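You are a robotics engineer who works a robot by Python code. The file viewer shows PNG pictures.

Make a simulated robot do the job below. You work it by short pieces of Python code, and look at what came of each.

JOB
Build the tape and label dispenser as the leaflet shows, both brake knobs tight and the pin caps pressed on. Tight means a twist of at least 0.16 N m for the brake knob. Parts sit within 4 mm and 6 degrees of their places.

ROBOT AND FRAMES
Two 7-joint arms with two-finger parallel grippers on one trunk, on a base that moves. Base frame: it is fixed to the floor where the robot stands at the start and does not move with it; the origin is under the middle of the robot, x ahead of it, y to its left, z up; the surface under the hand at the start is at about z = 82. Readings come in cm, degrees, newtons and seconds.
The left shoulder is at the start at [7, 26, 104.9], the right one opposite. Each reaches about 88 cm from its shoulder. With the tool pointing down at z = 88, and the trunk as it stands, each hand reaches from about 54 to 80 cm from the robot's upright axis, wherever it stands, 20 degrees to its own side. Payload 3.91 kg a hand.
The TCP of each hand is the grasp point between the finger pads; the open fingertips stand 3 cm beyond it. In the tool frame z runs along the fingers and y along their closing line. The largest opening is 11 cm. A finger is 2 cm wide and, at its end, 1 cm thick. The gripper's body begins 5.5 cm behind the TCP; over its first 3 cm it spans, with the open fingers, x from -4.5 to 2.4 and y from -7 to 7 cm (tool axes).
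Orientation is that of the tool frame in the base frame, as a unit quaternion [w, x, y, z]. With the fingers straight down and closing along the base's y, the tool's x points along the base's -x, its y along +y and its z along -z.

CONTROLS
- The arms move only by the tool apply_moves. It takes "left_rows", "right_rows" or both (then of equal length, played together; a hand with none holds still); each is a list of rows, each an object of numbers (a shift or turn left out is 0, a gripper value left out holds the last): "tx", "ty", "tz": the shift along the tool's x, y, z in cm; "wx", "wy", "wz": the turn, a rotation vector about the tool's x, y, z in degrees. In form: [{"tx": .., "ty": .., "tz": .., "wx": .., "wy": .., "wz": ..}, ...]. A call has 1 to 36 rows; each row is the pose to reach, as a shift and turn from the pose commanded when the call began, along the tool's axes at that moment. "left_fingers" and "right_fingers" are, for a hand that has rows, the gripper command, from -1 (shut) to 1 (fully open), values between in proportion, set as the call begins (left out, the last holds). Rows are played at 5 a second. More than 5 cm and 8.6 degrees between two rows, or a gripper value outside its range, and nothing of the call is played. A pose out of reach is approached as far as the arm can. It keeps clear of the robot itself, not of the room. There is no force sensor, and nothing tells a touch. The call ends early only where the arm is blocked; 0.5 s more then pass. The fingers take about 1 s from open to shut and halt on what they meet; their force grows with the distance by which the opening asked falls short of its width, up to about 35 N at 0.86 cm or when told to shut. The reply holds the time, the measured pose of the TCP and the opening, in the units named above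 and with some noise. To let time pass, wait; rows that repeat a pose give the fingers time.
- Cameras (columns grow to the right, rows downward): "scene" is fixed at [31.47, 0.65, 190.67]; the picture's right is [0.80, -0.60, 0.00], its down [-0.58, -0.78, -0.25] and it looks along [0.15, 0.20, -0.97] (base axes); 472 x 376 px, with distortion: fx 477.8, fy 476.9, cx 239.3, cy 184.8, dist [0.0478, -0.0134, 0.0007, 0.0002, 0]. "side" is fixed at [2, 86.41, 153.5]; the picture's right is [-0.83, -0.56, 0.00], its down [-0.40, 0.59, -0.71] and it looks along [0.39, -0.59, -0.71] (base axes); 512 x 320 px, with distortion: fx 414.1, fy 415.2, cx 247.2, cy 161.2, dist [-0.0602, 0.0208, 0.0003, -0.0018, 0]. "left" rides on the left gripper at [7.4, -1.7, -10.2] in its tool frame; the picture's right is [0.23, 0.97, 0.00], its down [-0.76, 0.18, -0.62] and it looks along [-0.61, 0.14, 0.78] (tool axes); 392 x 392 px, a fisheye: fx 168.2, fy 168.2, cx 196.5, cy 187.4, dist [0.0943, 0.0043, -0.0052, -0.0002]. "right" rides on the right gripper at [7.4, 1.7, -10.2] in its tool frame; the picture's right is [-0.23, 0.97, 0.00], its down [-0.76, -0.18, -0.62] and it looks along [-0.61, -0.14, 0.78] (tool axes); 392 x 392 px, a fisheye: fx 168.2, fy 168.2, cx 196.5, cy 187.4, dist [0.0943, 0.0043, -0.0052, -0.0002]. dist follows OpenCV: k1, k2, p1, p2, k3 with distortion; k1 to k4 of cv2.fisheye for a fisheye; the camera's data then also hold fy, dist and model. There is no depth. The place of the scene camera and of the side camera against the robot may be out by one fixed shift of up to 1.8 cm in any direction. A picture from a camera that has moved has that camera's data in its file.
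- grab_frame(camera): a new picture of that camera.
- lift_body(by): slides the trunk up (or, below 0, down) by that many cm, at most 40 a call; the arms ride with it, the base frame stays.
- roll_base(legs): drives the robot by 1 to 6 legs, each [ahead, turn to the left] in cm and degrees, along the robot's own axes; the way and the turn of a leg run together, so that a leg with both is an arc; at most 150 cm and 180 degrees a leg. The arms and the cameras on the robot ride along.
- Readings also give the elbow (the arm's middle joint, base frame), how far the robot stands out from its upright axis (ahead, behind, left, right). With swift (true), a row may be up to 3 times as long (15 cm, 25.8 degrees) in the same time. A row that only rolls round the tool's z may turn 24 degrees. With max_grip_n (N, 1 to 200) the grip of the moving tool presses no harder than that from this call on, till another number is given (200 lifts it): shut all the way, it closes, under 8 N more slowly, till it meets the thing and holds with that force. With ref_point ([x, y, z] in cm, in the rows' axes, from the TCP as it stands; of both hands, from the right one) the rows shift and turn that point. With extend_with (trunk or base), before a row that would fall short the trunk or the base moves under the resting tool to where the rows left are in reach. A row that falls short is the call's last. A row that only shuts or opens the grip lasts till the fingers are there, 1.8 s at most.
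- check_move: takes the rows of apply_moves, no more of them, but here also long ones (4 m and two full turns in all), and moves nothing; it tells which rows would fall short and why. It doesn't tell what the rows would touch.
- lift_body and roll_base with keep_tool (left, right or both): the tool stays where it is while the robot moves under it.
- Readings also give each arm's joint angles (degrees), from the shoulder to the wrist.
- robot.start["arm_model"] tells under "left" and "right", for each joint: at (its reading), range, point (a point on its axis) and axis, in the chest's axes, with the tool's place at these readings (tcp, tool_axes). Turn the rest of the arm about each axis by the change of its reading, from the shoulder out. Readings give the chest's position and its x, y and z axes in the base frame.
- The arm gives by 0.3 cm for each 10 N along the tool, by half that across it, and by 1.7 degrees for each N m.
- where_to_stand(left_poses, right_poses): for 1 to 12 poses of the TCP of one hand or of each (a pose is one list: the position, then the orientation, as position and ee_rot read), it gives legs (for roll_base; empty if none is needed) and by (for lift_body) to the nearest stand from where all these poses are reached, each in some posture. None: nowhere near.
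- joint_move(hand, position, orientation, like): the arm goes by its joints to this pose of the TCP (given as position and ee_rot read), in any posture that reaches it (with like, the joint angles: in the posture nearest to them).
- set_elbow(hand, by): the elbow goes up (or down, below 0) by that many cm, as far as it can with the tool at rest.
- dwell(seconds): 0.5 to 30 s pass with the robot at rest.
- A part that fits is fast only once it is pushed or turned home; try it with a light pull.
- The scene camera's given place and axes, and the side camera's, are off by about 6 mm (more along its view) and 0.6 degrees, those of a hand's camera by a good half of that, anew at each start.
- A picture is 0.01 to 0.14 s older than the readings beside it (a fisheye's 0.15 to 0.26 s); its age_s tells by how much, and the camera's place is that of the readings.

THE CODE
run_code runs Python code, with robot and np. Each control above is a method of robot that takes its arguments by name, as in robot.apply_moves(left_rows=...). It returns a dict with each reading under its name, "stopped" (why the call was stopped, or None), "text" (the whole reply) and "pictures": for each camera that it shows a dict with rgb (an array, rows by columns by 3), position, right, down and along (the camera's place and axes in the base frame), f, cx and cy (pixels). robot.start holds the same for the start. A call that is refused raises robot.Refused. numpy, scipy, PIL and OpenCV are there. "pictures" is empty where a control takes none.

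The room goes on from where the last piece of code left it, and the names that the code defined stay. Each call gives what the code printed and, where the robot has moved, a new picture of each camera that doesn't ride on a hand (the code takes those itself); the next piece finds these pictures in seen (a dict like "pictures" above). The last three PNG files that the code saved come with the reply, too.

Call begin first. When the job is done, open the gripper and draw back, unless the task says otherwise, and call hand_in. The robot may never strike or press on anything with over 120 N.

Request:
begin()

```text
The code runs in /workdir/runs/start0.
clock: 0.0
left_position: [36.37, 44.45, 111.72]
left_ee_rot: [0.0, 0.0, 1.0, -0.001]
left_finger_gap: 11.0
left_joint angles: [-0.4, 145.5, 13.9, 110.4, -73.1, 54.8, 126.8]
left_elbow: [10.44, 46.61, 136.56]
right_position: [31.7, 0.02, 116.97]
right_ee_rot: [0.0, 0.0, 1.0, 0.0]
right_finger_gap: 11.01
right_joint angles: [151.3, 2.3, -87.9, 96.9, -83.6, 61.2, -170.3]
right_elbow: [25.08, -24.29, 138.42]
trunk travel left (down, up): [-55.9, 38.1]
robot x, y, heading: [-0.44, -0.23, -0.1]
stands out: [41.6, 28.4, 54.8, 32.3]
chest position: [0.03, 0.02, 104.9]
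chest axes: [[1.0, 0.0, -0.0001], [0.0, 1.0, -0.0002], [0.0001, 0.0002, 1.0]]
at 0 s; pictures: scene, side
```

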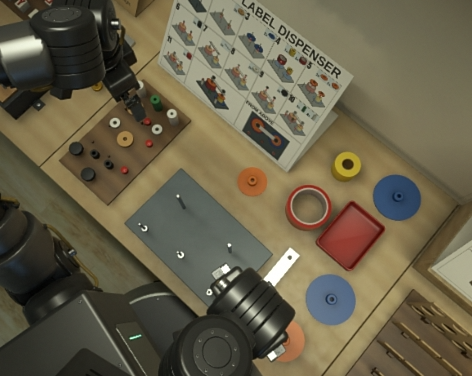

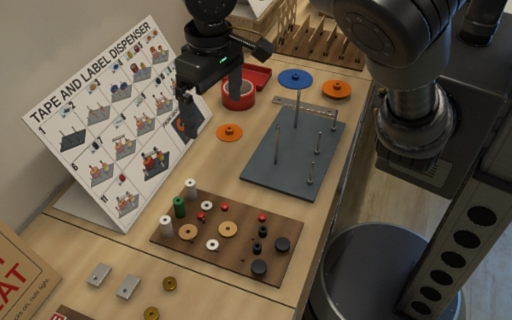

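```python
from PIL import Image
import cv2, json
print(robot.start.keys())
for k,v in robot.start.items():
    if k not in ('pictures',): print(k, v)
def save(p,name,s=2):
    im=Image.fromarray(p['rgb'].astype(np.uint8)); im=im.resize((int(im.width*s),int(im.height*s)),Image.LANCZOS); im.save(name)
r=robot.grab_frame(camera='left'); print(r['text']); pl=r['pictures']['left']; print({k:v for k,v in pl.items() if k!='rgb'})
r=robot.grab_frame(camera='right'); pr=r['pictures']['right']
save(pl,'l.png'); save(pr,'r.png')
save(robot.start['pictures']['scene'],'s.png',3)
```

```text
dict_keys(['stopped', 'text', 'clock', 'left_position', 'left_ee_rot', 'left_finger_gap', 'left_joint angles', 'left_elbow', 'right_position', 'right_ee_rot', 'right_finger_gap', 'right_joint angles', 'right_elbow', 'trunk travel left (down, up)', 'robot x, y, heading', 'stands out', 'chest position', 'chest axes', 'pictures', 'arm_model'])
stopped None
text clock: 0.0
left_position: [36.37, 44.45, 111.72]
left_ee_rot: [0.0, 0.0, 1.0, -0.001]
left_finger_gap: 11.0
left_joint angles: [-0.4, 145.5, 13.9, 110.4, -73.1, 54.8, 126.8]
left_elbow: [10.44, 46.61, 136.56]
right_position: [31.7, 0.02, 116.97]
right_ee_rot: [0.0, 0.0, 1.0, 0.0]
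right_finger_gap: 11.01
right_joint angles: [151.3, 2.3, -87.9, 96.9, -83.6, 61.2, -170.3]
right_elbow: [25.08, -24.29, 138.42]
trunk travel left (down, up): [-55.9, 38.1]
robot x, y, heading: [-0.44, -0.23, -0.1]
stands out: [41.6, 28.4, 54.8, 32.3]
chest position: [0.03, 0.02, 104.9]
chest axes: [[1.0, 0.0, -0.0001], [0.0, 1.0, -0.0002], [0.0001, 0.0002, 1.0]]
clock 0.0
left_position [36.37, 44.45, 111.72]
left_ee_rot [0.0, 0.0, 1.0, -0.001]
left_finger_gap 11.0
left_joint angles [-0.4, 145.5, 13.9, 110.4, -73.1, 54.8, 126.8]
left_elbow [10.44, 46.61, 136.56]
right_position [31.7, 0.02, 116.97]
right_ee_rot [0.0, 0.0, 1.0, 0.0]
right_finger_gap 11.01
right_joint angles [151.3, 2.3, -87.9, 96.9, -83.6, 61.2, -170.3]
right_elbow [25.08, -24.29, 138.42]
trunk travel left (down, up) [-55.9, 38.1]
robot x, y, heading [-0.44, -0.23, -0.1]
stands out [41.6, 28.4, 54.8, 32.3]
chest position [0.03, 0.02, 104.9]
chest axes [[1.0, 0.0, -0.0001], [0.0, 1.0, -0.0002], [0.0001, 0.0002, 1.0]]
arm_model {'left': {'at': [-0.44, 145.53, 13.89, 110.44, -73.08, 54.8, 126.84], 'range': [[-66.0, 170.0], [-23.0, 147.0], [-147.0, 147.0], [2.0, 144.0], [-84.0, 84.0], [-115.0, 115.0], [-172.0, 172.0]], 'point': [[6.99, 18.76, 0.01], [6.99, 26.0, 0.01], [7.06, 32.42, 9.37], [10.24, 46.79, 31.61], [32.39, 39.33, 30.25], [36.19, 44.41, 25.79], [36.19, 44.41, 20.29]], 'axis': [[0.0, -1.0, -0.0002], [1.0, 0.0, -0.0076], [-0.0063, -0.5658, -0.8245], [0.2358, 0.8004, -0.5511], [-0.3453, -0.4611, -0.8174], [-0.8004, 0.5995, -0.0001], [-0.0003, -0.0003, 1.0]], 'slides': [False, False, False, False, False, False, False], 'tcp': [36.2, 44.41, 6.79], 'tool_axes': [[-1.0, -0.0002, -0.0003], [-0.0002, 1.0, 0.0003], [0.0003, 0.0003, -1.0]]}, 'right': {'at': [151.3, 2.29, -87.95, 96.91, -83.58, 61.19, -170.29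], 'range': [[-66.0, 170.0], [-23.0, 147.0], [-147.0, 147.0], [2.0, 144.0], [-84.0, 84.0], [-115.0, 115.0], [-172.0, 172.0]], 'point': [[6.99, -18.8, 0.0], [6.99, -26.03, 0.0], [12.44, -26.49, 9.95], [25.11, -24.45, 33.33], [24.96, -1.09, 34.81], [31.65, 0.05, 31.07], [31.66, 0.06, 25.57]], 'axis': [[0.0, -1.0, -0.0002], [0.8772, 0.0001, -0.4802], [0.4798, -0.04, 0.8765], [-0.8773, -0.0359, 0.4786], [0.4748, 0.0805, 0.8764], [-0.1676, 0.9858, 0.0003], [0.0003, 0.0004, -1.0]], 'slides': [False, False, False, False, False, False, False], 'tcp': [31.66, 0.06, 12.07], 'tool_axes': [[-1.0, 0.001, -0.0003], [0.001, 1.0, 0.0004], [0.0003, 0.0004, -1.0]]}}
taken
{'position': array([ 28.73,  42.8 , 121.93]), 'right': array([-0.2285,  0.9736, -0.0022]), 'down': array([0.7612, 0.1801, 0.6229]), 'along': array([ 0.6069,  0.1407, -0.7822]), 'f': 168.2, 'cx': 196.5, 'cy': 187.4, 'fy': 168.2, 'dist': array([ 0.0943,  0.0043, -0.0052, -0.0002]), 'model': 'fisheye', 'age_s': 0.189}
at 0 s; pictures: l.png, r.png, s.png
```

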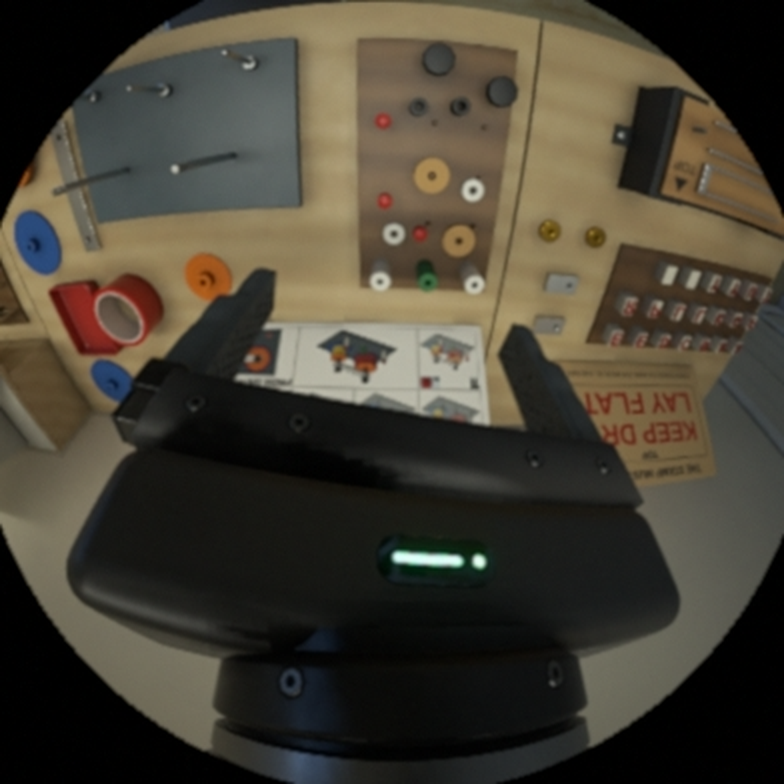

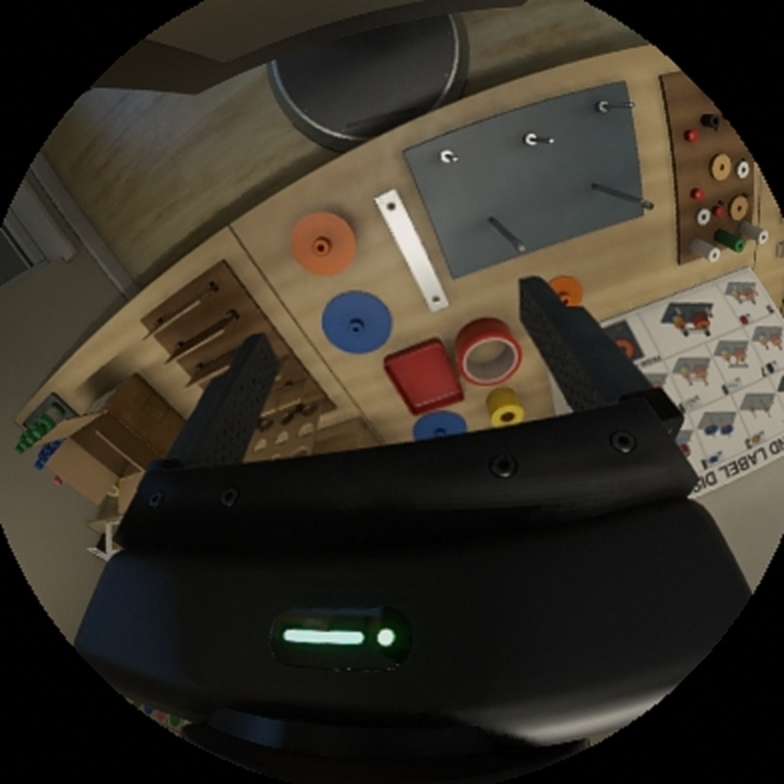

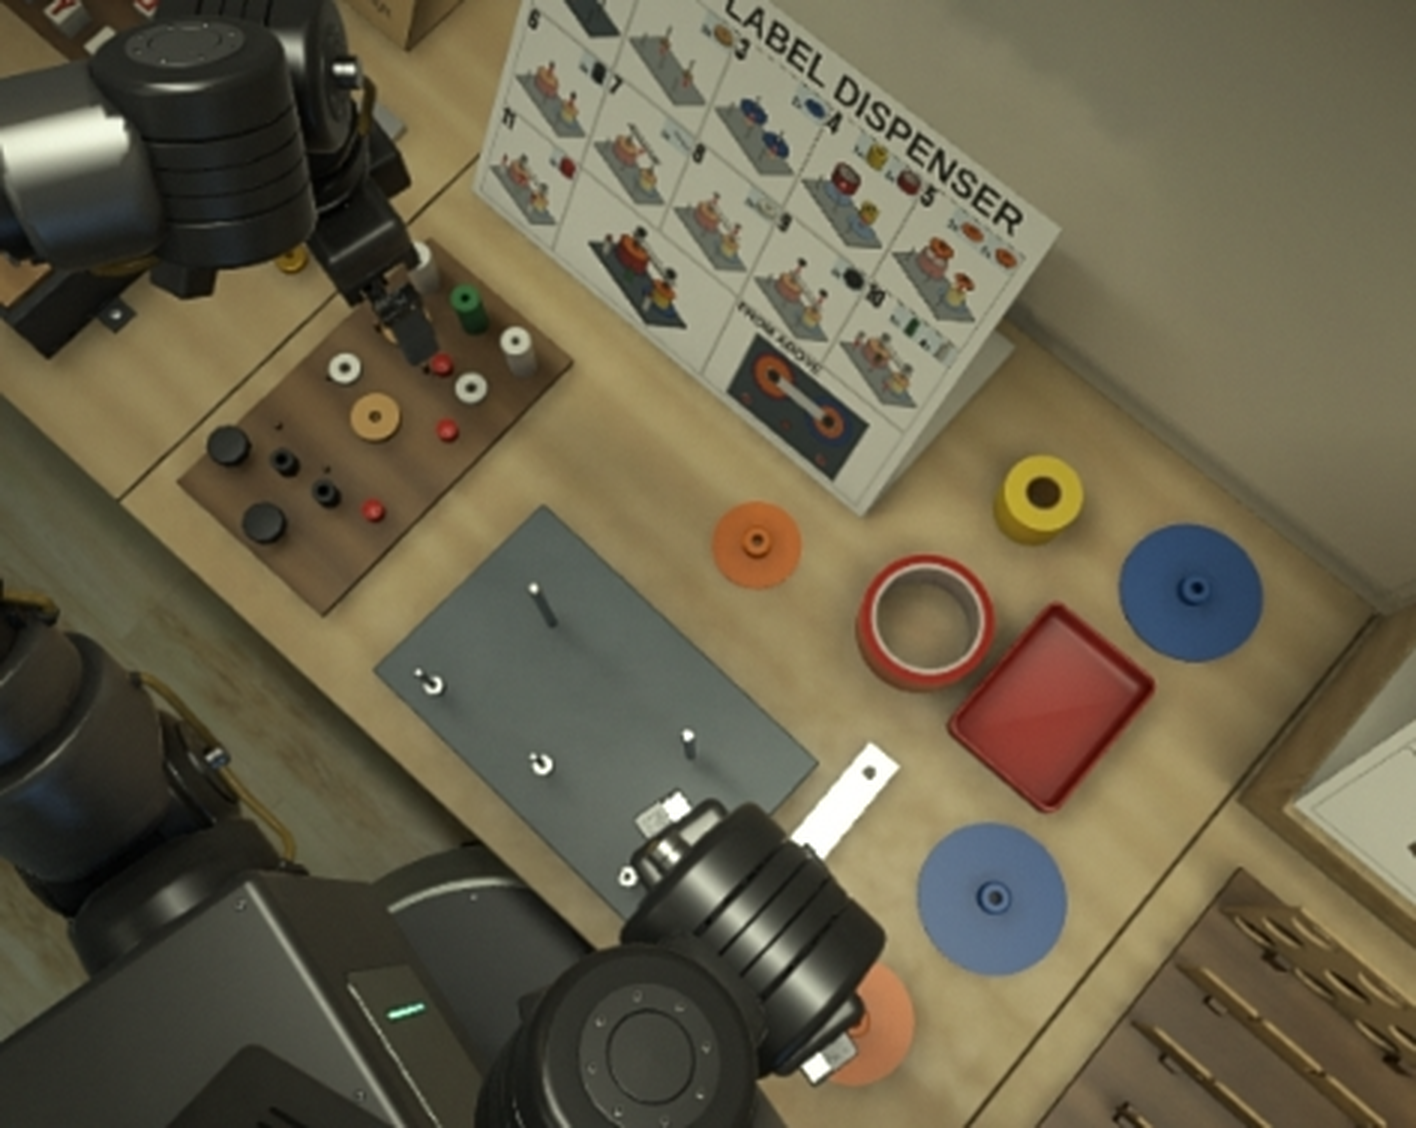

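```python
lib = r'''
import numpy as np, cv2, time
from PIL import Image, ImageDraw
from scipy.spatial.transform import Rotation as Rot
def q2R(q): return Rot.from_quat([q[1],q[2],q[3],q[0]]).as_matrix()
def R2q(R):
    q=Rot.from_matrix(R).as_quat(); return [float(q[3]),float(q[0]),float(q[1]),float(q[2])]
def camR(p):
    M=np.array([p['right'],p['down'],p['along']],float)
    u,s,vt=np.linalg.svd(M); return u@vt
def Kmat(p): return np.array([[p['f'],0,p['cx']],[0,p.get('fy',p['f']),p['cy']],[0,0,1.]])
def isfish(p): return p.get('model')=='fisheye'
def rays(p,uv):
    uv=np.array(uv,float).reshape(-1,1,2)
    if isfish(p):
        x=(uv[:,0,0]-p['cx'])/p['f']; y=(uv[:,0,1]-p['cy'])/p['fy']; td=np.hypot(x,y)+1e-12; k=p['dist']; t=td.copy()
        for _ in range(20):
            t-= (t*(1+k[0]*t**2+k[1]*t**4+k[2]*t**6+k[3]*t**8)-td)/(1+3*k[0]*t**2+5*k[1]*t**4+7*k[2]*t**6+9*k[3]*t**8)
        d=np.c_[np.sin(t)*x/td,np.sin(t)*y/td,np.cos(t)]
    else:
        n=cv2.undistortPoints(uv,Kmat(p),np.array(p['dist'],float))[:,0]
        d=np.c_[n,np.ones(len(n))]; d/=np.linalg.norm(d,axis=1)[:,None]
    return d@camR(p)
def proj(p,P):
    P=np.array(P,float).reshape(-1,3); c=(P-np.array(p['position']))@camR(p).T
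    if isfish(p):
        r=np.hypot(c[:,0],c[:,1])+1e-12; t=np.arctan2(r,c[:,2]); k=p['dist']
        td=t*(1+k[0]*t**2+k[1]*t**4+k[2]*t**6+k[3]*t**8)
        return np.c_[p['cx']+p['f']*td*c[:,0]/r,p['cy']+p['fy']*td*c[:,1]/r]
    x=c[:,0]/c[:,2]; y=c[:,1]/c[:,2]; k1,k2,p1,p2,k3=p['dist']; r2=x*x+y*y; s=1+k1*r2+k2*r2*r2+k3*r2**3
    return np.c_[p['cx']+p['f']*(x*s+2*p1*x*y+p2*(r2+2*x*x)),p['cy']+p['fy']*(y*s+p1*(r2+2*y*y)+2*p2*x*y)]
def onz(p,uv,z):
    d=rays(p,uv); o=np.array(p['position']); return o+d*((z-o[2])/d[:,2])[:,None]
def tri(obs):
    A=np.zeros((3,3)); b=np.zeros(3); L=[]
    for p,uv in obs:
        d=rays(p,uv)[0]; o=np.array(p['position']); M=np.eye(3)-np.outer(d,d); A+=M; b+=M@o; L.append((M,o))
    X=np.linalg.solve(A,b); return X,[round(float(np.linalg.norm(M@(X-o))),3) for M,o in L]
def save(p,name,s=2):
    a=p['rgb'] if isinstance(p,dict) else p
    im=Image.fromarray(a.astype(np.uint8)); im=im.resize((int(im.width*s),int(im.height*s)),Image.LANCZOS); im.save(name)
def crop(p,box,s,name=None,grid=10,marks=None,gamma=1.0):
    a=p['rgb'] if isinstance(p,dict) else p
    x0,y0,x1,y1=[int(v) for v in box]
    a=(255*(np.clip(a,0,255)/255.)**gamma)
    im=Image.fromarray(a.astype(np.uint8)).crop((x0,y0,x1,y1)).resize(((x1-x0)*s,(y1-y0)*s),Image.BICUBIC)
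    d=ImageDraw.Draw(im)
    if grid:
        for x in range((x0//grid+1)*grid,x1,grid):
            X=(x-x0+.5)*s; d.line([X,0,X,6],fill=(255,255,0)); d.text((X-8,7),str(x),fill=(255,255,0))
        for y in range((y0//grid+1)*grid,y1,grid):
            Y=(y-y0+.5)*s; d.line([0,Y,6,Y],fill=(255,255,0)); d.text((8,Y-5),str(y),fill=(255,255,0))
    if marks is not None:
        for m in marks:
            X=(m[0]-x0+.5)*s; Y=(m[1]-y0+.5)*s; d.ellipse([X-1.2,Y-1.2,X+1.2,Y+1.2],fill=(0,255,0))
    if name: im.save(name)
    return im
def planeview(p,o,ex,ey,w,h,ppc):
    u,v=np.meshgrid((np.arange(int(w*ppc))+.5)/ppc,(np.arange(int(h*ppc))+.5)/ppc)
    P=np.array(o,float)+u[...,None]*np.array(ex,float)+v[...,None]*np.array(ey,float)
    uv=proj(p,P.reshape(-1,3)).reshape(u.shape+(2,)).astype(np.float32)
    return cv2.remap(p['rgb'].astype(np.float32),uv[...,0],uv[...,1],cv2.INTER_CUBIC).clip(0,255)
def top(p,c,z,half,ppc,name=None,step=1,gamma=1.0,marks=None):
    # x up, y left
    hx,hy=(half,half) if np.isscalar(half) else half
    a=planeview(p,[c[0]+hx,c[1]+hy,z],[0,-1,0],[-1,0,0],2*hy,2*hx,ppc)
    a=255*(a/255)**gamma
    im=Image.fromarray(a.astype(np.uint8)); d=ImageDraw.Draw(im)
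    if step:
        for x in np.arange(np.ceil((c[0]-hx)/step)*step,c[0]+hx,step):
            Y=(c[0]+hx-x)*ppc; d.line([0,Y,6,Y],fill=(255,255,0)); d.text((8,Y-5),'%g'%x,fill=(255,255,0))
        for y in np.arange(np.ceil((c[1]-hy)/step)*step,c[1]+hy,step):
            X=(c[1]+hy-y)*ppc; d.line([X,0,X,6],fill=(255,255,0)); d.text((X-6,7),'%g'%y,fill=(255,255,0))
    if marks is not None:
        for m in marks:
            X=(c[1]+hy-m[1])*ppc; Y=(c[0]+hx-m[0])*ppc
            d.line([X-4,Y,X+4,Y],fill=(0,255,0)); d.line([X,Y-4,X,Y+4],fill=(0,255,0))
            if len(m)>2 and m[2]>0: r=m[2]*ppc; d.ellipse([X-r,Y-r,X+r,Y+r],outline=(0,255,0))
    if name: im.save(name)
    return im
def hstack(ims,name=None):
    W=sum(i.width for i in ims); H=max(i.height for i in ims); o=Image.new('RGB',(W,H)); x=0
    for i in ims: o.paste(i,(x,0)); x+=i.width
    if name: o.save(name)
    return o
def vstack(ims,name=None):
    W=max(i.width for i in ims); H=sum(i.height for i in ims); o=Image.new('RGB',(W,H)); y=0
    for i in ims: o.paste(i,(0,y)); y+=i.height
    if name: o.save(name)
    return o
R0=np.array([[-1,0,0],[0,1,0],[0,0,-1.]])
def Rz(a): return Rot.from_euler('z',a,degrees=True).as_matrix()
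def Ry(a): return Rot.from_euler('y',a,degrees=True).as_matrix()
def Rx(a): return Rot.from_euler('x',a,degrees=True).as_matrix()
def Rd(yaw=0,pitch=0):
    # pitch>0: fingers lean to point forward (along heading yaw)
    return Rz(yaw)@Ry(-pitch)@R0
'''
open('lib.py','w').write(lib); exec(lib)
np.set_printoptions(precision=2,suppress=True,linewidth=150)
S0=robot.start['pictures']['scene']; D0=robot.start['pictures']['side']
print({k:v for k,v in S0.items() if k!='rgb'})
# leaflet corners
print(onz(S0,[[473/3,190/3],[863/3,515/3]],82))
print(tri([(S0,[473/3,190/3]),(D0,[125,234])]))
print(tri([(S0,[1060/3,230/3]),(D0,[151,15])]))
top(S0,(45,20),82,(30,50),12,'t.png',step=5)
save(D0,'d.png',3)
```

```text
{'position': array([ 31.47,   0.65, 190.67]), 'right': array([ 0.8, -0.6,  0. ]), 'down': array([-0.58, -0.78, -0.25]), 'along': array([ 0.15,  0.2 , -0.97]), 'f': 477.8, 'cx': 239.3, 'cy': 184.8, 'fy': 476.9, 'dist': array([ 0.05, -0.01,  0.  ,  0.  ,  0.  ]), 'model': 'radial', 'age_s': 0.057}
[[50.46 60.65 82.  ]
 [59.26 18.97 82.  ]]
(array([50.12, 59.75, 83.53]), [0.08, 0.08])
(array([ 73.36,  21.61, 109.05]), [0.149, 0.149])
at 0 s; pictures: t.png, d.png
```

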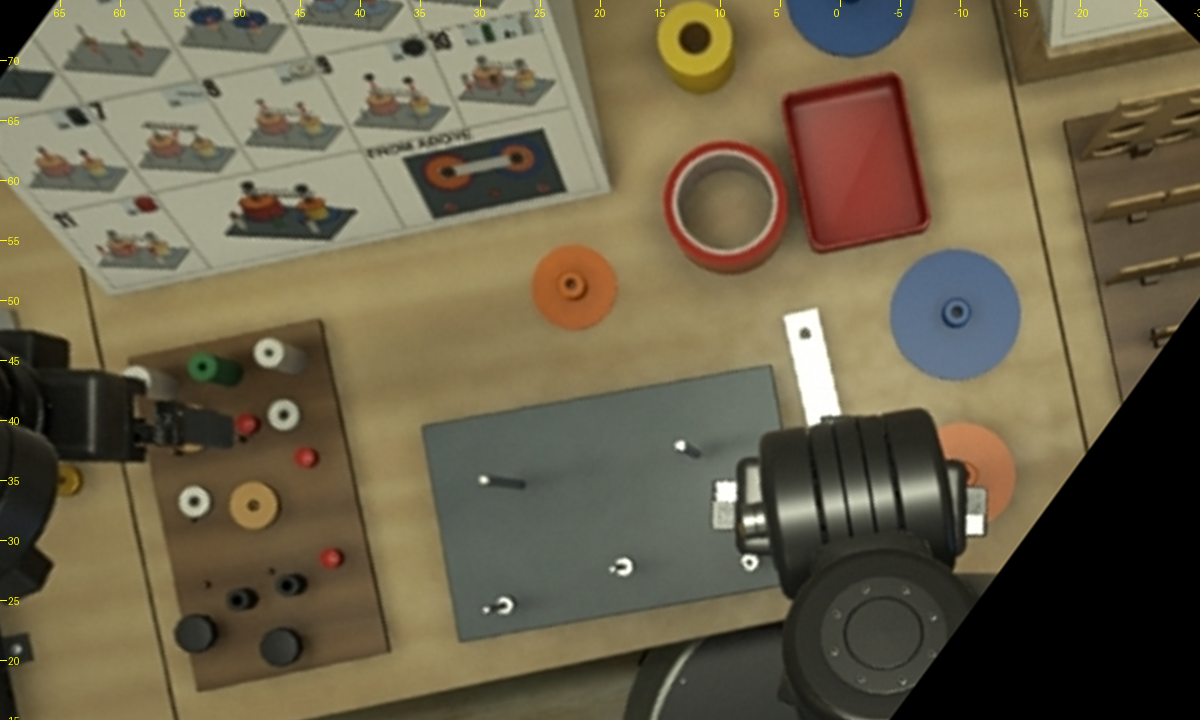

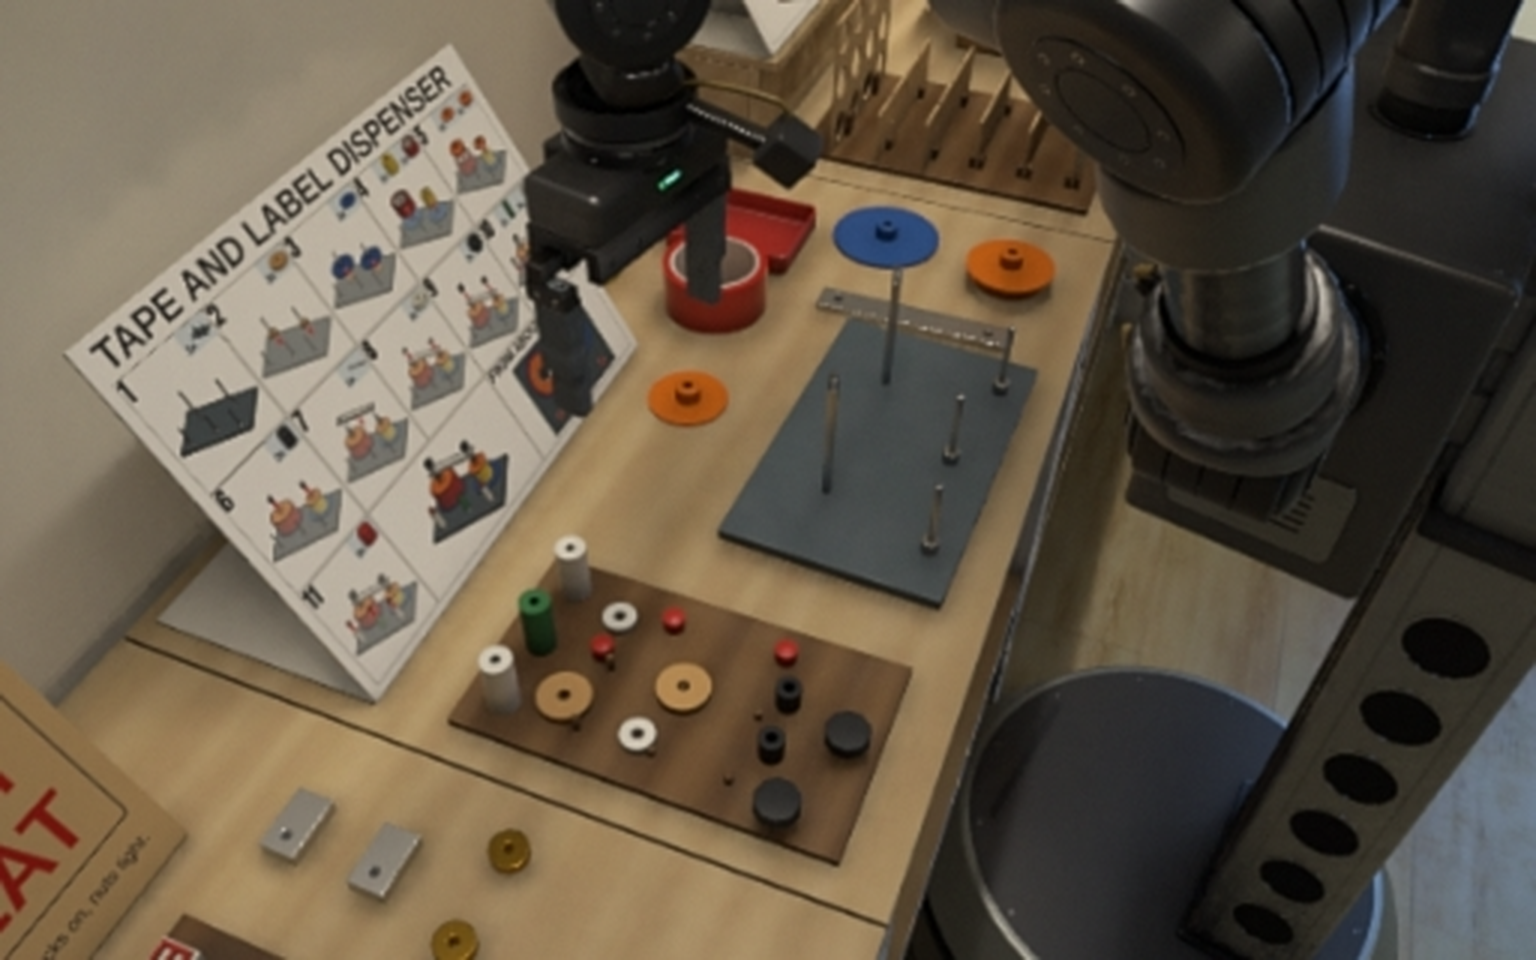

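```python
lib2=r'''
ST={}
def upd(r):
    if 'left_position' in r: ST['r']=r
    return r
def meas(h,r=None):
    r=r or ST['r']; return np.array(r[h+'_position'],float), q2R(r[h+'_ee_rot'])
def sync(h=None):
    for k in ([h] if h else ['left','right']): CMD[k]=meas(k)
def mkrows(h,wps,step=4.0,astep=7.0):
    p0,R0_=CMD[h]; rows=[]; pp,Rp=p0,R0_
    for w in wps:
        p=np.array(w[0],float) if w[0] is not None else pp; R=w[1] if w[1] is not None else Rp
        st=w[2] if len(w)>2 else step
        rv=Rot.from_matrix(Rp.T@R).as_rotvec(); a=np.degrees(np.linalg.norm(rv))
        n=max(1,int(np.ceil(np.linalg.norm(p-pp)/st-1e-6)),int(np.ceil(a/astep-1e-6)))
        for i in range(1,n+1):
            pi=pp+(p-pp)*i/n; Ri=Rp@Rot.from_rotvec(rv*i/n).as_matrix()
            rows.append((pi,Ri))
        pp,Rp=p,R
    return rows
def rel(h,poses):
    p0,R0_=CMD[h]; out=[]
    for p,R in poses:
        t=R0_.T@(p-p0); w=np.degrees(Rot.from_matrix(R0_.T@R).as_rotvec())
        out.append(dict(tx=float(t[0]),ty=float(t[1]),tz=float(t[2]),wx=float(w[0]),wy=float(w[1]),wz=float(w[2])))
    return out
def yawpitch(R):
    x=-R[:,0]; z=R[:,2]; y=R[:,1]
    yaw=np.degrees(np.arctan2(-y[0],y[1])); M=Rz(-yaw)@R
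    return np.array([yaw,np.degrees(np.arctan2(M[0,2],-M[2,2])),np.degrees(np.arcsin(y[2]))])
def rep(h):
    r=ST['r']; p,R=meas(h)
    print(h,'t=%.0f'%r['clock'],'pos',p,'err',p-CMD[h][0],'ypr',yawpitch(R),'gap',r[h+'_finger_gap'],'J',np.round(r[h+'_joint angles']).astype(int).tolist(),'stop',r['stopped'])
def path(h,wps,g=None,step=4.0,astep=7.0,quiet=False,**kw):
    poses=mkrows(h,wps,step,astep)
    while poses:
        ch,poses=poses[:36],poses[36:]
        a={h+'_rows':rel(h,ch)}; a.update(kw)
        if g is not None: a[h+'_fingers']=float(g)
        r=upd(robot.apply_moves(**a))
        CMD[h]=ch[-1]
        if r['stopped']:
            print('STOPPED',r['text']); rep(h); sync(h); raise RuntimeError('stopped')
    if not quiet: rep(h)
    return r
def go(h,p=None,R=None,g=None,step=4.0,**kw): return path(h,[(p,R)],g=g,step=step,**kw)
def by(h,d,g=None,step=4.0,**kw): return go(h,CMD[h][0]+np.array(d,float),None,g=g,step=step,**kw)
def g_of(w): return float(np.clip(w/5.5-1,-1,1))
def grip(h,w,n=1,**kw): return path(h,[(None,None)]*n,g=g_of(w),**kw)
def chk(h,wps):
    poses=mkrows(h,wps,8,14)
    if len(poses)>36: poses=mkrows(h,wps,30,40)
    r=robot.check_move(**{h+'_rows':rel(h,poses)}); print(r['text']); return r
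def snap(c):
    r=robot.grab_frame(camera=c); return r['pictures'][c]
def snapn(c,n=3):
    ps=[snap(c) for _ in range(n)]; p=dict(ps[-1]); p['rgb']=np.mean([q['rgb'].astype(float) for q in ps],0)
    for k in ('position','right','down','along'): p[k]=np.mean([q[k] for q in ps],0)
    return p
def wait(s=0.5): return upd(robot.dwell(seconds=s))
'''
open('lib2.py','w').write(lib2); exec(lib2)
CMD={}
L=[]
for i in range(5):
    r=wait(); L.append(r['left_position']+r['right_position']+r['left_ee_rot']+[r['left_finger_gap']])
print(np.array(L).tolist())
L=np.array(L); CMD['left']=(L[:,:3].mean(0),R0.copy()); CMD['right']=(L[:,3:6].mean(0),R0.copy())
print(robot.grab_frame(camera='left').keys())
# leaflet frame
LB=np.array([50.2,59.8,83.]); ex=np.array([59.2,19.2,83])-LB; LW=np.linalg.norm(ex); ex/=LW
up=np.array([73.36,21.61,109.05])-np.array([59.2,19.2,83]); up-=ex*(up@ex); LH=np.linalg.norm(up); up/=LH; nrm=np.cross(ex,up); print(LW,LH,ex,up,nrm)
Rv=Rd(12,62)
C=LB+ex*LW/2+up*LH*0.6
cam=C+nrm*22
tcp=cam-Rv@np.array([7.4,-1.7,-10.2]); print(tcp)
chk('left',[(tcp,Rv)])
```

```text
[[36.37, 44.45, 111.71, 31.7, 0.02, 116.97, 0.0, 0.0, 1.0, -0.001, 11.0], [36.37, 44.45, 111.72, 31.7, 0.02, 116.97, 0.0, 0.0, 1.0, -0.001, 11.0], [36.37, 44.45, 111.72, 31.7, 0.02, 116.97, 0.0, 0.0, 1.0, -0.001, 11.0], [36.37, 44.45, 111.72, 31.7, 0.02, 116.97, 0.0, 0.0, 1.0, -0.001, 11.0], [36.37, 44.45, 111.72, 31.7, 0.02, 116.97, 0.0, 0.0, 1.0, -0.001, 11.0]]
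dict_keys(['stopped', 'text', 'taken', 'pictures'])
41.5855744219074 29.739027675415862 [ 0.22 -0.98  0.  ] [0.47 0.1  0.88] [-0.86 -0.19  0.48]
[ 56.14  41.45 110.99]
every row is in reach
at 3 s; pictures: scene, side
```

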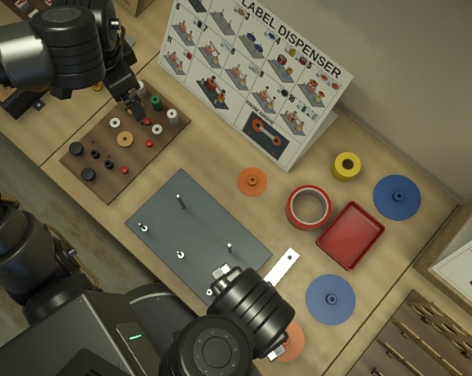

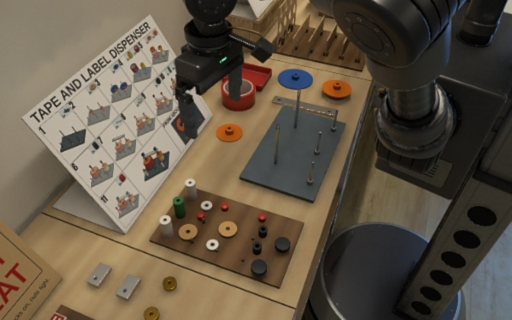

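```python
go('left',tcp,Rv); wait()
p=snapn('left',4); save(p,'l.png',2)
a=planeview(p,LB+up*(LH+1)-ex*1,ex,-up,LW+2,LH+2,32); save(a,'leaf.png',1)
LV=[p]
```

```text
left t=5 pos [ 55.73  41.17 110.87] err [-0.41 -0.28 -0.12] ypr [12.03 61.92 -0.26] gap 11.0 J [-15, 135, 28, 125, -50, -22, 165] stop None
at 6 s; pictures: scene, side, l.png, leaf.png
```

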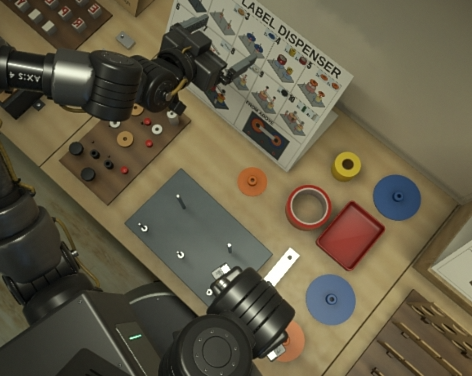

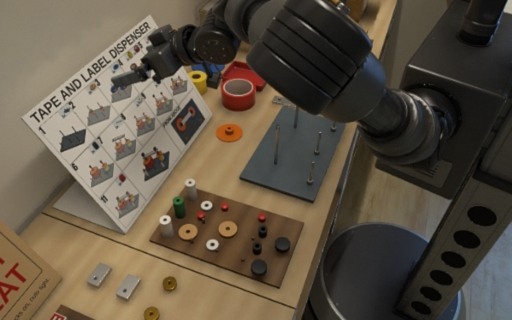

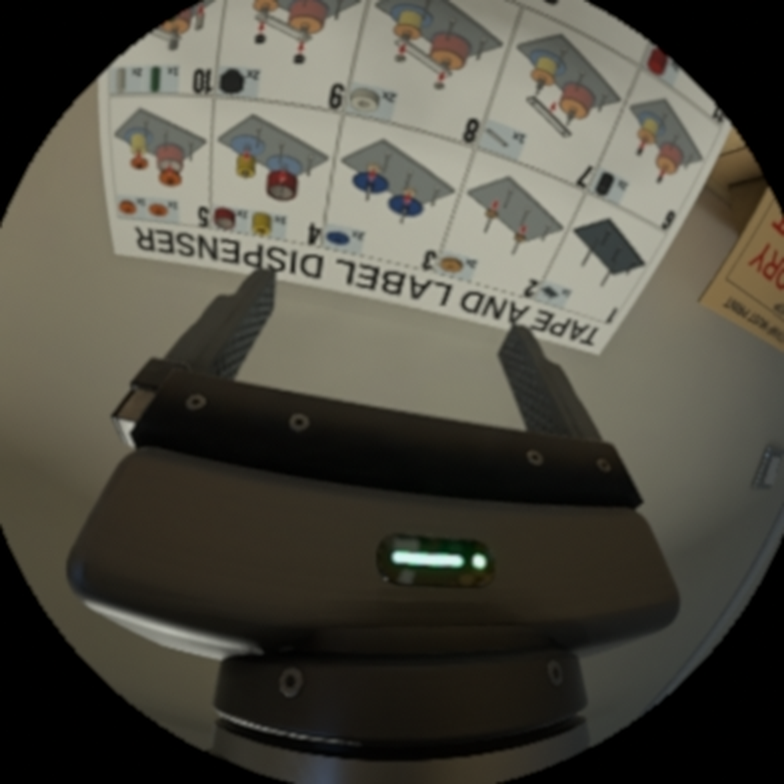

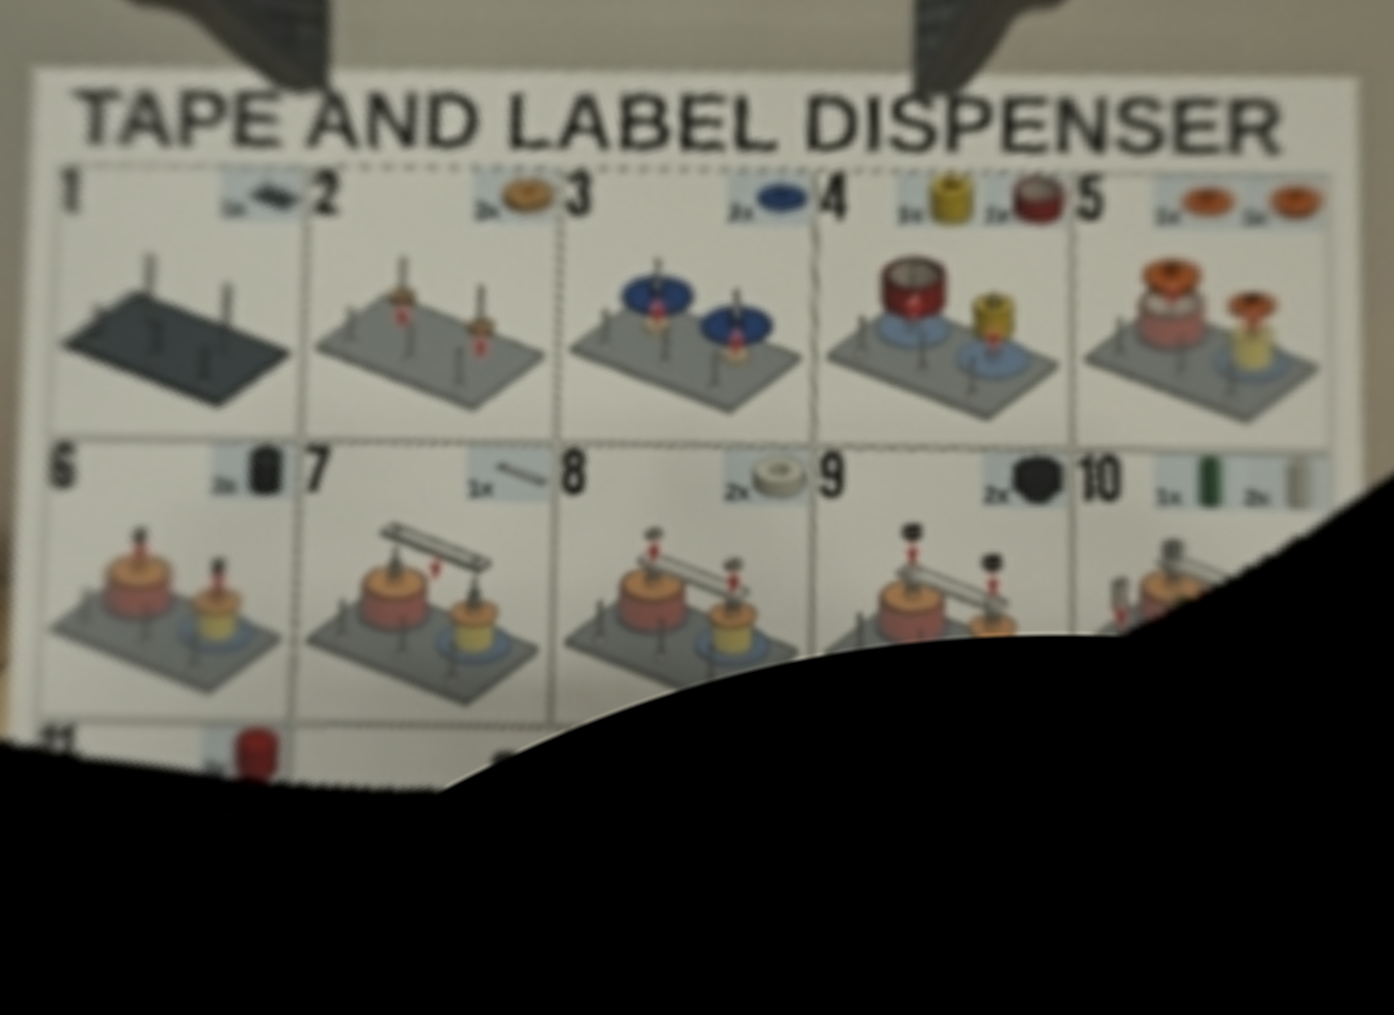

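```python
rep('left'); print(ST['r']['text'])
def leafview(u,v,dist=16.5,pitch=64):
    Rv=Rd(12.5,pitch); C=LB+ex*u+up*v; cam=C+nrm*dist
    tcp=cam-Rv@np.array([7.4,-1.7,-10.2]); tip=tcp+Rv[:,2]*3
    print('tcp',tcp,'tip clearance',(tip-LB)@nrm,'cam',cam)
    return tcp,Rv
for u,v in [(34,11),(20,7),(8,9),(10,18),(30,19)]:
    t,R=leafview(u,v); chk('left',[(t,R)])
```

```text
left t=6 pos [ 55.73  41.17 110.85] err [-0.41 -0.28 -0.14] ypr [12.03 61.92 -0.26] gap 11.0 J [-15, 135, 28, 125, -50, -22, 165] stop None
clock: 5.6
left_position: [55.73, 41.17, 110.85]
left_ee_rot: [0.512, -0.091, 0.853, 0.052]
left_finger_gap: 11.0
left_joint angles: [-15.0, 134.6, 28.5, 125.1, -50.4, -22.1, 165.3]
left_elbow: [16.57, 52.08, 130.86]
right_position: [31.71, 0.05, 116.96]
right_ee_rot: [0.0, 0.0, 1.0, 0.0]
right_finger_gap: 11.01
right_joint angles: [151.3, 2.2, -88.0, 96.9, -83.6, 61.2, -170.3]
right_elbow: [25.08, -24.29, 138.42]
trunk travel left (down, up): [-55.9, 38.1]
robot x, y, heading: [-0.44, -0.23, -0.1]
stands out: [60.1, 28.4, 60.1, 32.3]
chest position: [0.02, 0.02, 104.9]
chest axes: [[1.0, 0.0, 0.0], [0.0, 1.0, -0.0002], [0.0, 0.0002, 1.0]]
tcp [ 60.38  28.97 102.77] tip clearance 3.6831691900043118 cam [ 48.63  24.63 100.6 ]
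left hand would fall short: row 1, 2 (row 1: joint 5, 7 at its end (1 is at the shoulder); short by 1.7 cm and 0.0 degrees; another posture of the arm reaches the last pose; with extend_with the robot looks for a place from which the rows are in reach)
tcp [55.46 42.22 99.27] tip clearance 3.6831691900043118 cam [43.71 37.88 97.09]
every row is in reach
tcp [ 53.81  54.15 101.02] tip clearance 3.6831691900043064 cam [42.06 49.8  98.84]
every row is in reach
tcp [ 58.48  53.13 108.91] tip clearance 3.6831691900043126 cam [ 46.73  48.79 106.73]
every row is in reach
tcp [ 63.28  33.71 109.78] tip clearance 3.6831691900043113 cam [ 51.53  29.37 107.6 ]
every row is in reach
at 6 s; pictures: scene, side
```

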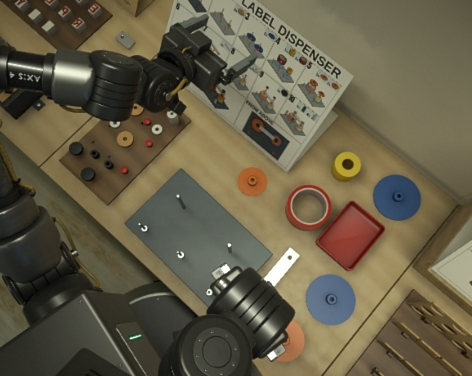

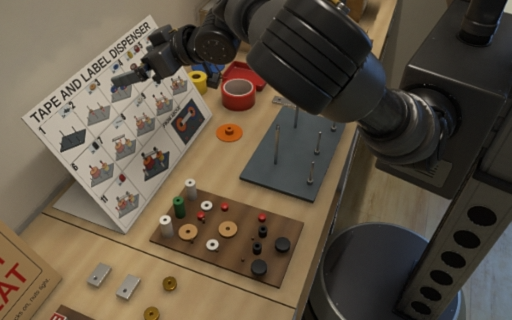

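```python
def leafimg(p,u0,u1,v0,v1,ppc=60):
    a=planeview(p,LB+up*v1+ex*u0,ex,-up,u1-u0,v1-v0,ppc)
    b=cv2.GaussianBlur(a,(0,0),ppc/11); a=np.clip(a+1.2*(a-b),0,255)
    return Image.fromarray(np.clip(a*1.25,0,255).astype(np.uint8))
for u,v in [(31,18),(10,18),(10,9),(22,8)]:
    t,R=leafview(u,v); go('left',t,R); wait(); LV.append(snapn('left',4))
leafimg(LV[1],16,42,8.5,27,55).save('a.png'); leafimg(LV[2],0,25,8.5,27,55).save('b.png'); 
hstack([leafimg(LV[3],0,9,-1,10,45),leafimg(LV[4],9,42,-1,10,45)],'c.png')
```

```text
tcp [ 63.03  32.63 108.91] tip clearance 3.683169190004311 cam [ 51.28  28.29 106.73]
left t=7 pos [ 63.05  32.46 108.6 ] err [ 0.02 -0.17 -0.31] ypr [12.59 63.77  0.01] gap 11.0 J [-46, 140, 65, 115, -73, -32, 173] stop None
tcp [ 58.48  53.13 108.91] tip clearance 3.6831691900043126 cam [ 46.73  48.79 106.73]
left t=9 pos [ 58.38  53.3  109.05] err [-0.1   0.17  0.14] ypr [12.49 64.03  0.05] gap 11.0 J [-38, 107, 62, 110, -60, -25, 130] stop None
tcp [ 54.24  52.19 101.02] tip clearance 3.683169190004308 cam [42.49 47.85 98.84]
left t=10 pos [ 53.92  52.31 100.94] err [-0.32  0.12 -0.08] ypr [12.58 64.02 -0.01] gap 11.0 J [-42, 97, 60, 124, -58, -35, 132] stop None
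tcp [ 56.37  40.37 100.15] tip clearance 3.683169190004307 cam [44.62 36.03 97.97]
left t=12 pos [ 56.1   40.4  100.32] err [-0.27  0.03  0.17] ypr [12.59 63.92 -0.  ] gap 11.0 J [-46, 122, 56, 132, -68, -44, 169] stop None
at 13 s; pictures: scene, side, a.png, b.png, c.png
```

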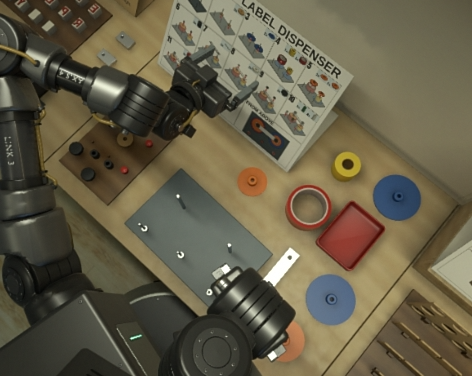

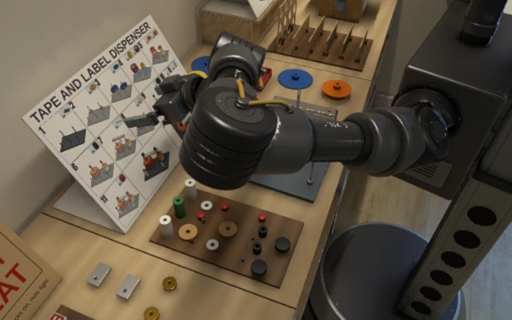

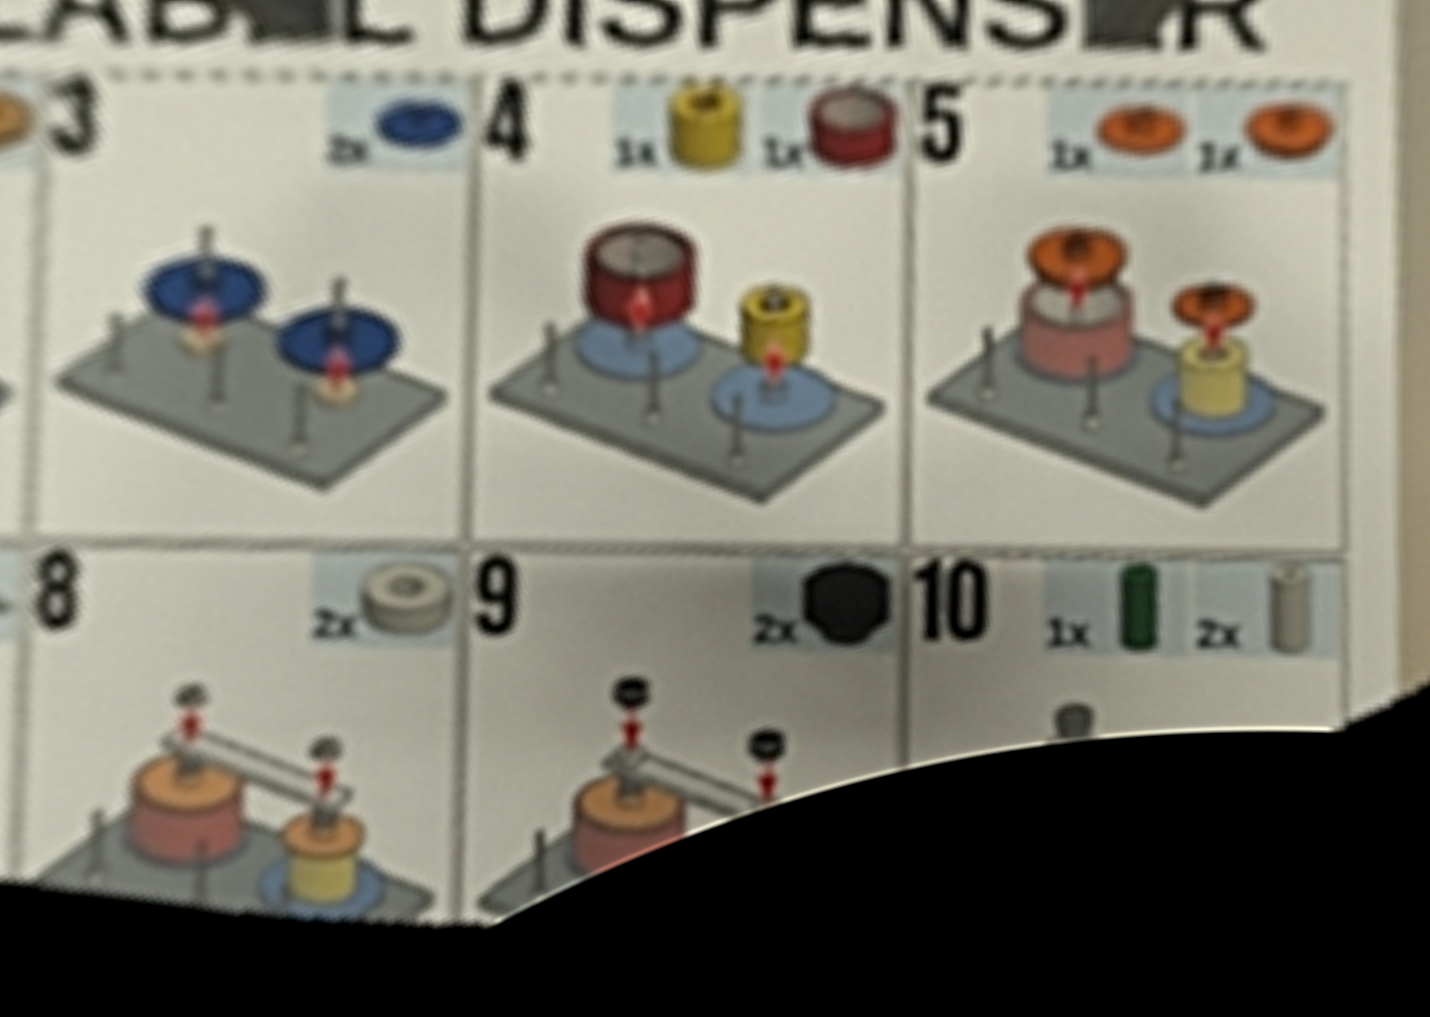

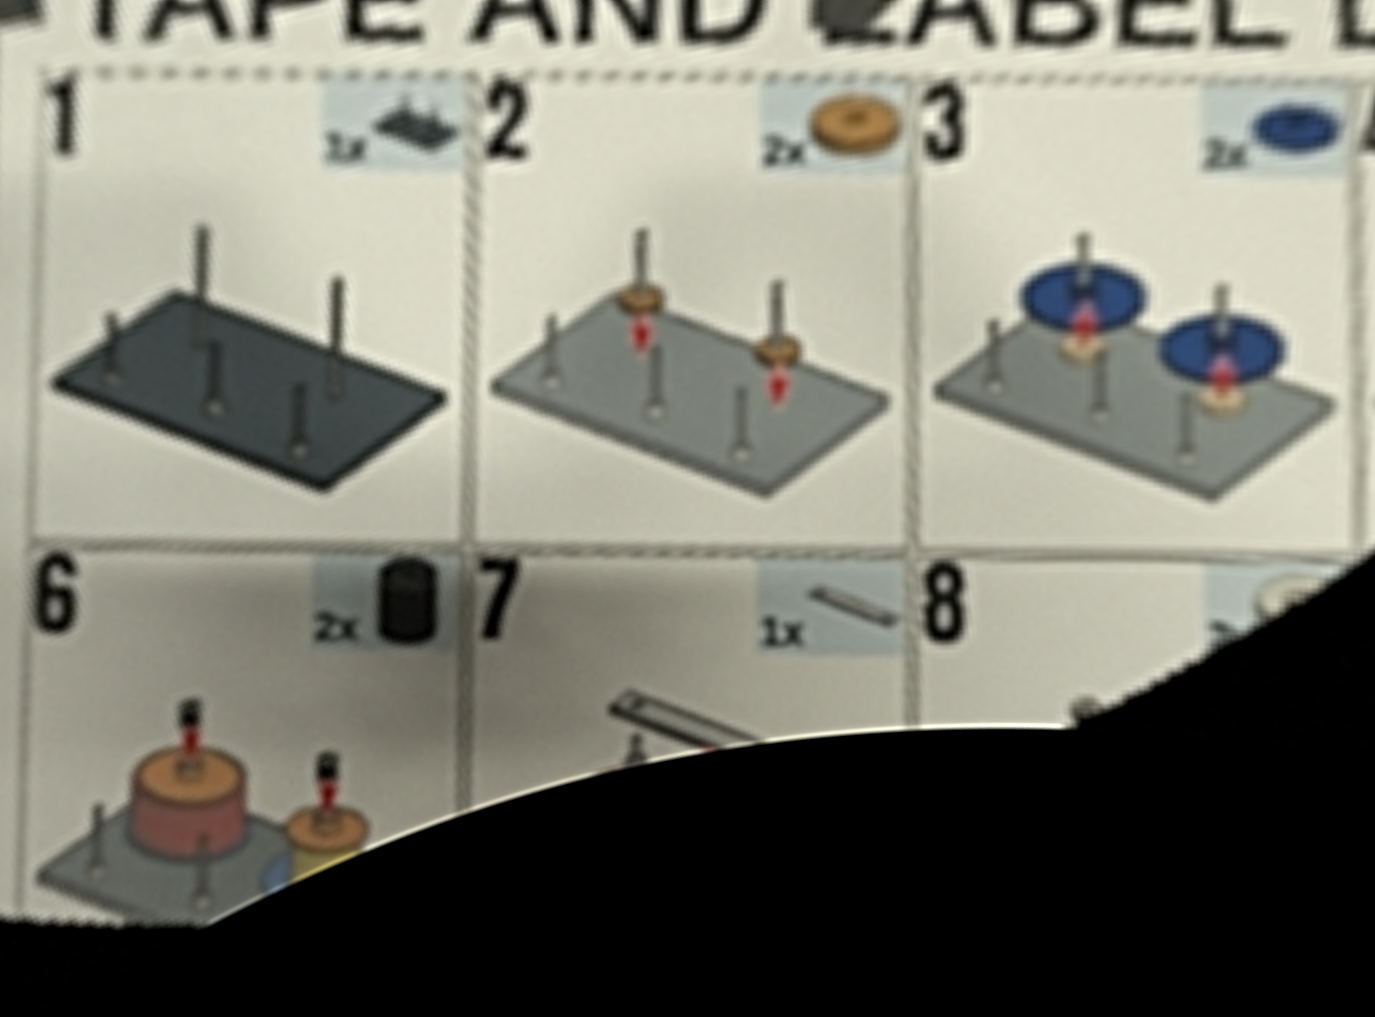

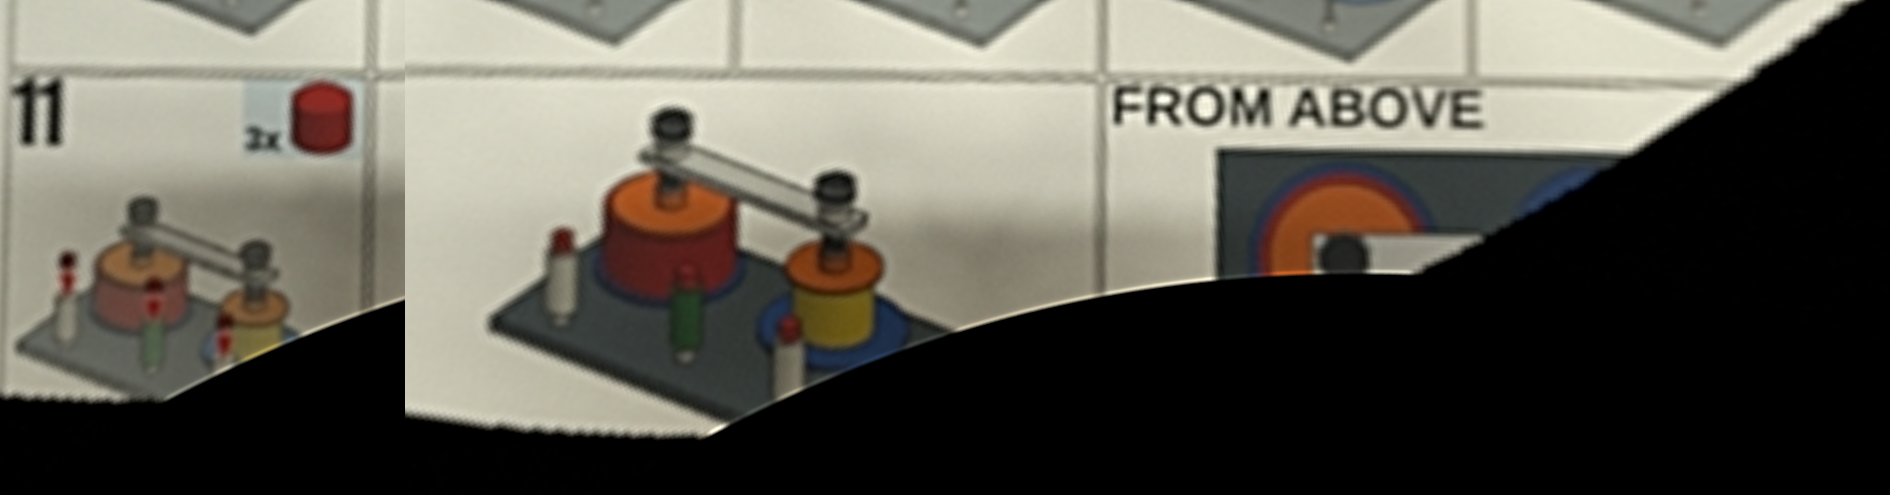

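```python
leafimg(LV[4],16,42,7,19,55).save('a.png'); leafimg(LV[3],0,25,7,19,55).save('b.png')
leafimg(S0,8,42,-1,19,42).save('c.png')
path('left',[([48,42,108],Rd(12,45)),([40,42,112],Rd(12,0))])
print(ST['r']['text'])
```

```text
left t=15 pos [ 39.8   41.91 112.04] err [-0.2  -0.09  0.04] ypr [11.93  0.11 -0.01] gap 11.0 J [-9, 145, 25, 105, -79, 54, 140] stop None
clock: 15.2
left_position: [39.8, 41.91, 112.04]
left_ee_rot: [0.001, -0.104, 0.995, 0.0]
left_finger_gap: 11.0
left_joint angles: [-8.8, 144.8, 24.7, 104.9, -78.8, 53.6, 139.8]
left_elbow: [14.49, 46.74, 135.58]
right_position: [31.65, 0.09, 116.95]
right_ee_rot: [0.0, 0.0, 1.0, 0.0]
right_finger_gap: 11.01
right_joint angles: [151.4, 2.2, -88.1, 96.7, -83.7, 61.3, -170.5]
right_elbow: [25.1, -24.26, 138.31]
left joints allow a turn about the tool's z of: [310.0, -30.0]
trunk travel left (down, up): [-55.9, 38.1]
robot x, y, heading: [-0.44, -0.23, -0.1]
stands out: [45.3, 28.4, 54.9, 32.3]
chest position: [0.11, 0.07, 104.95]
chest axes: [[1.0, 0.0, -0.0007], [0.0, 1.0, 0.0], [0.0007, 0.0, 1.0]]
at 15 s; pictures: scene, side, a.png, b.png, c.png
```

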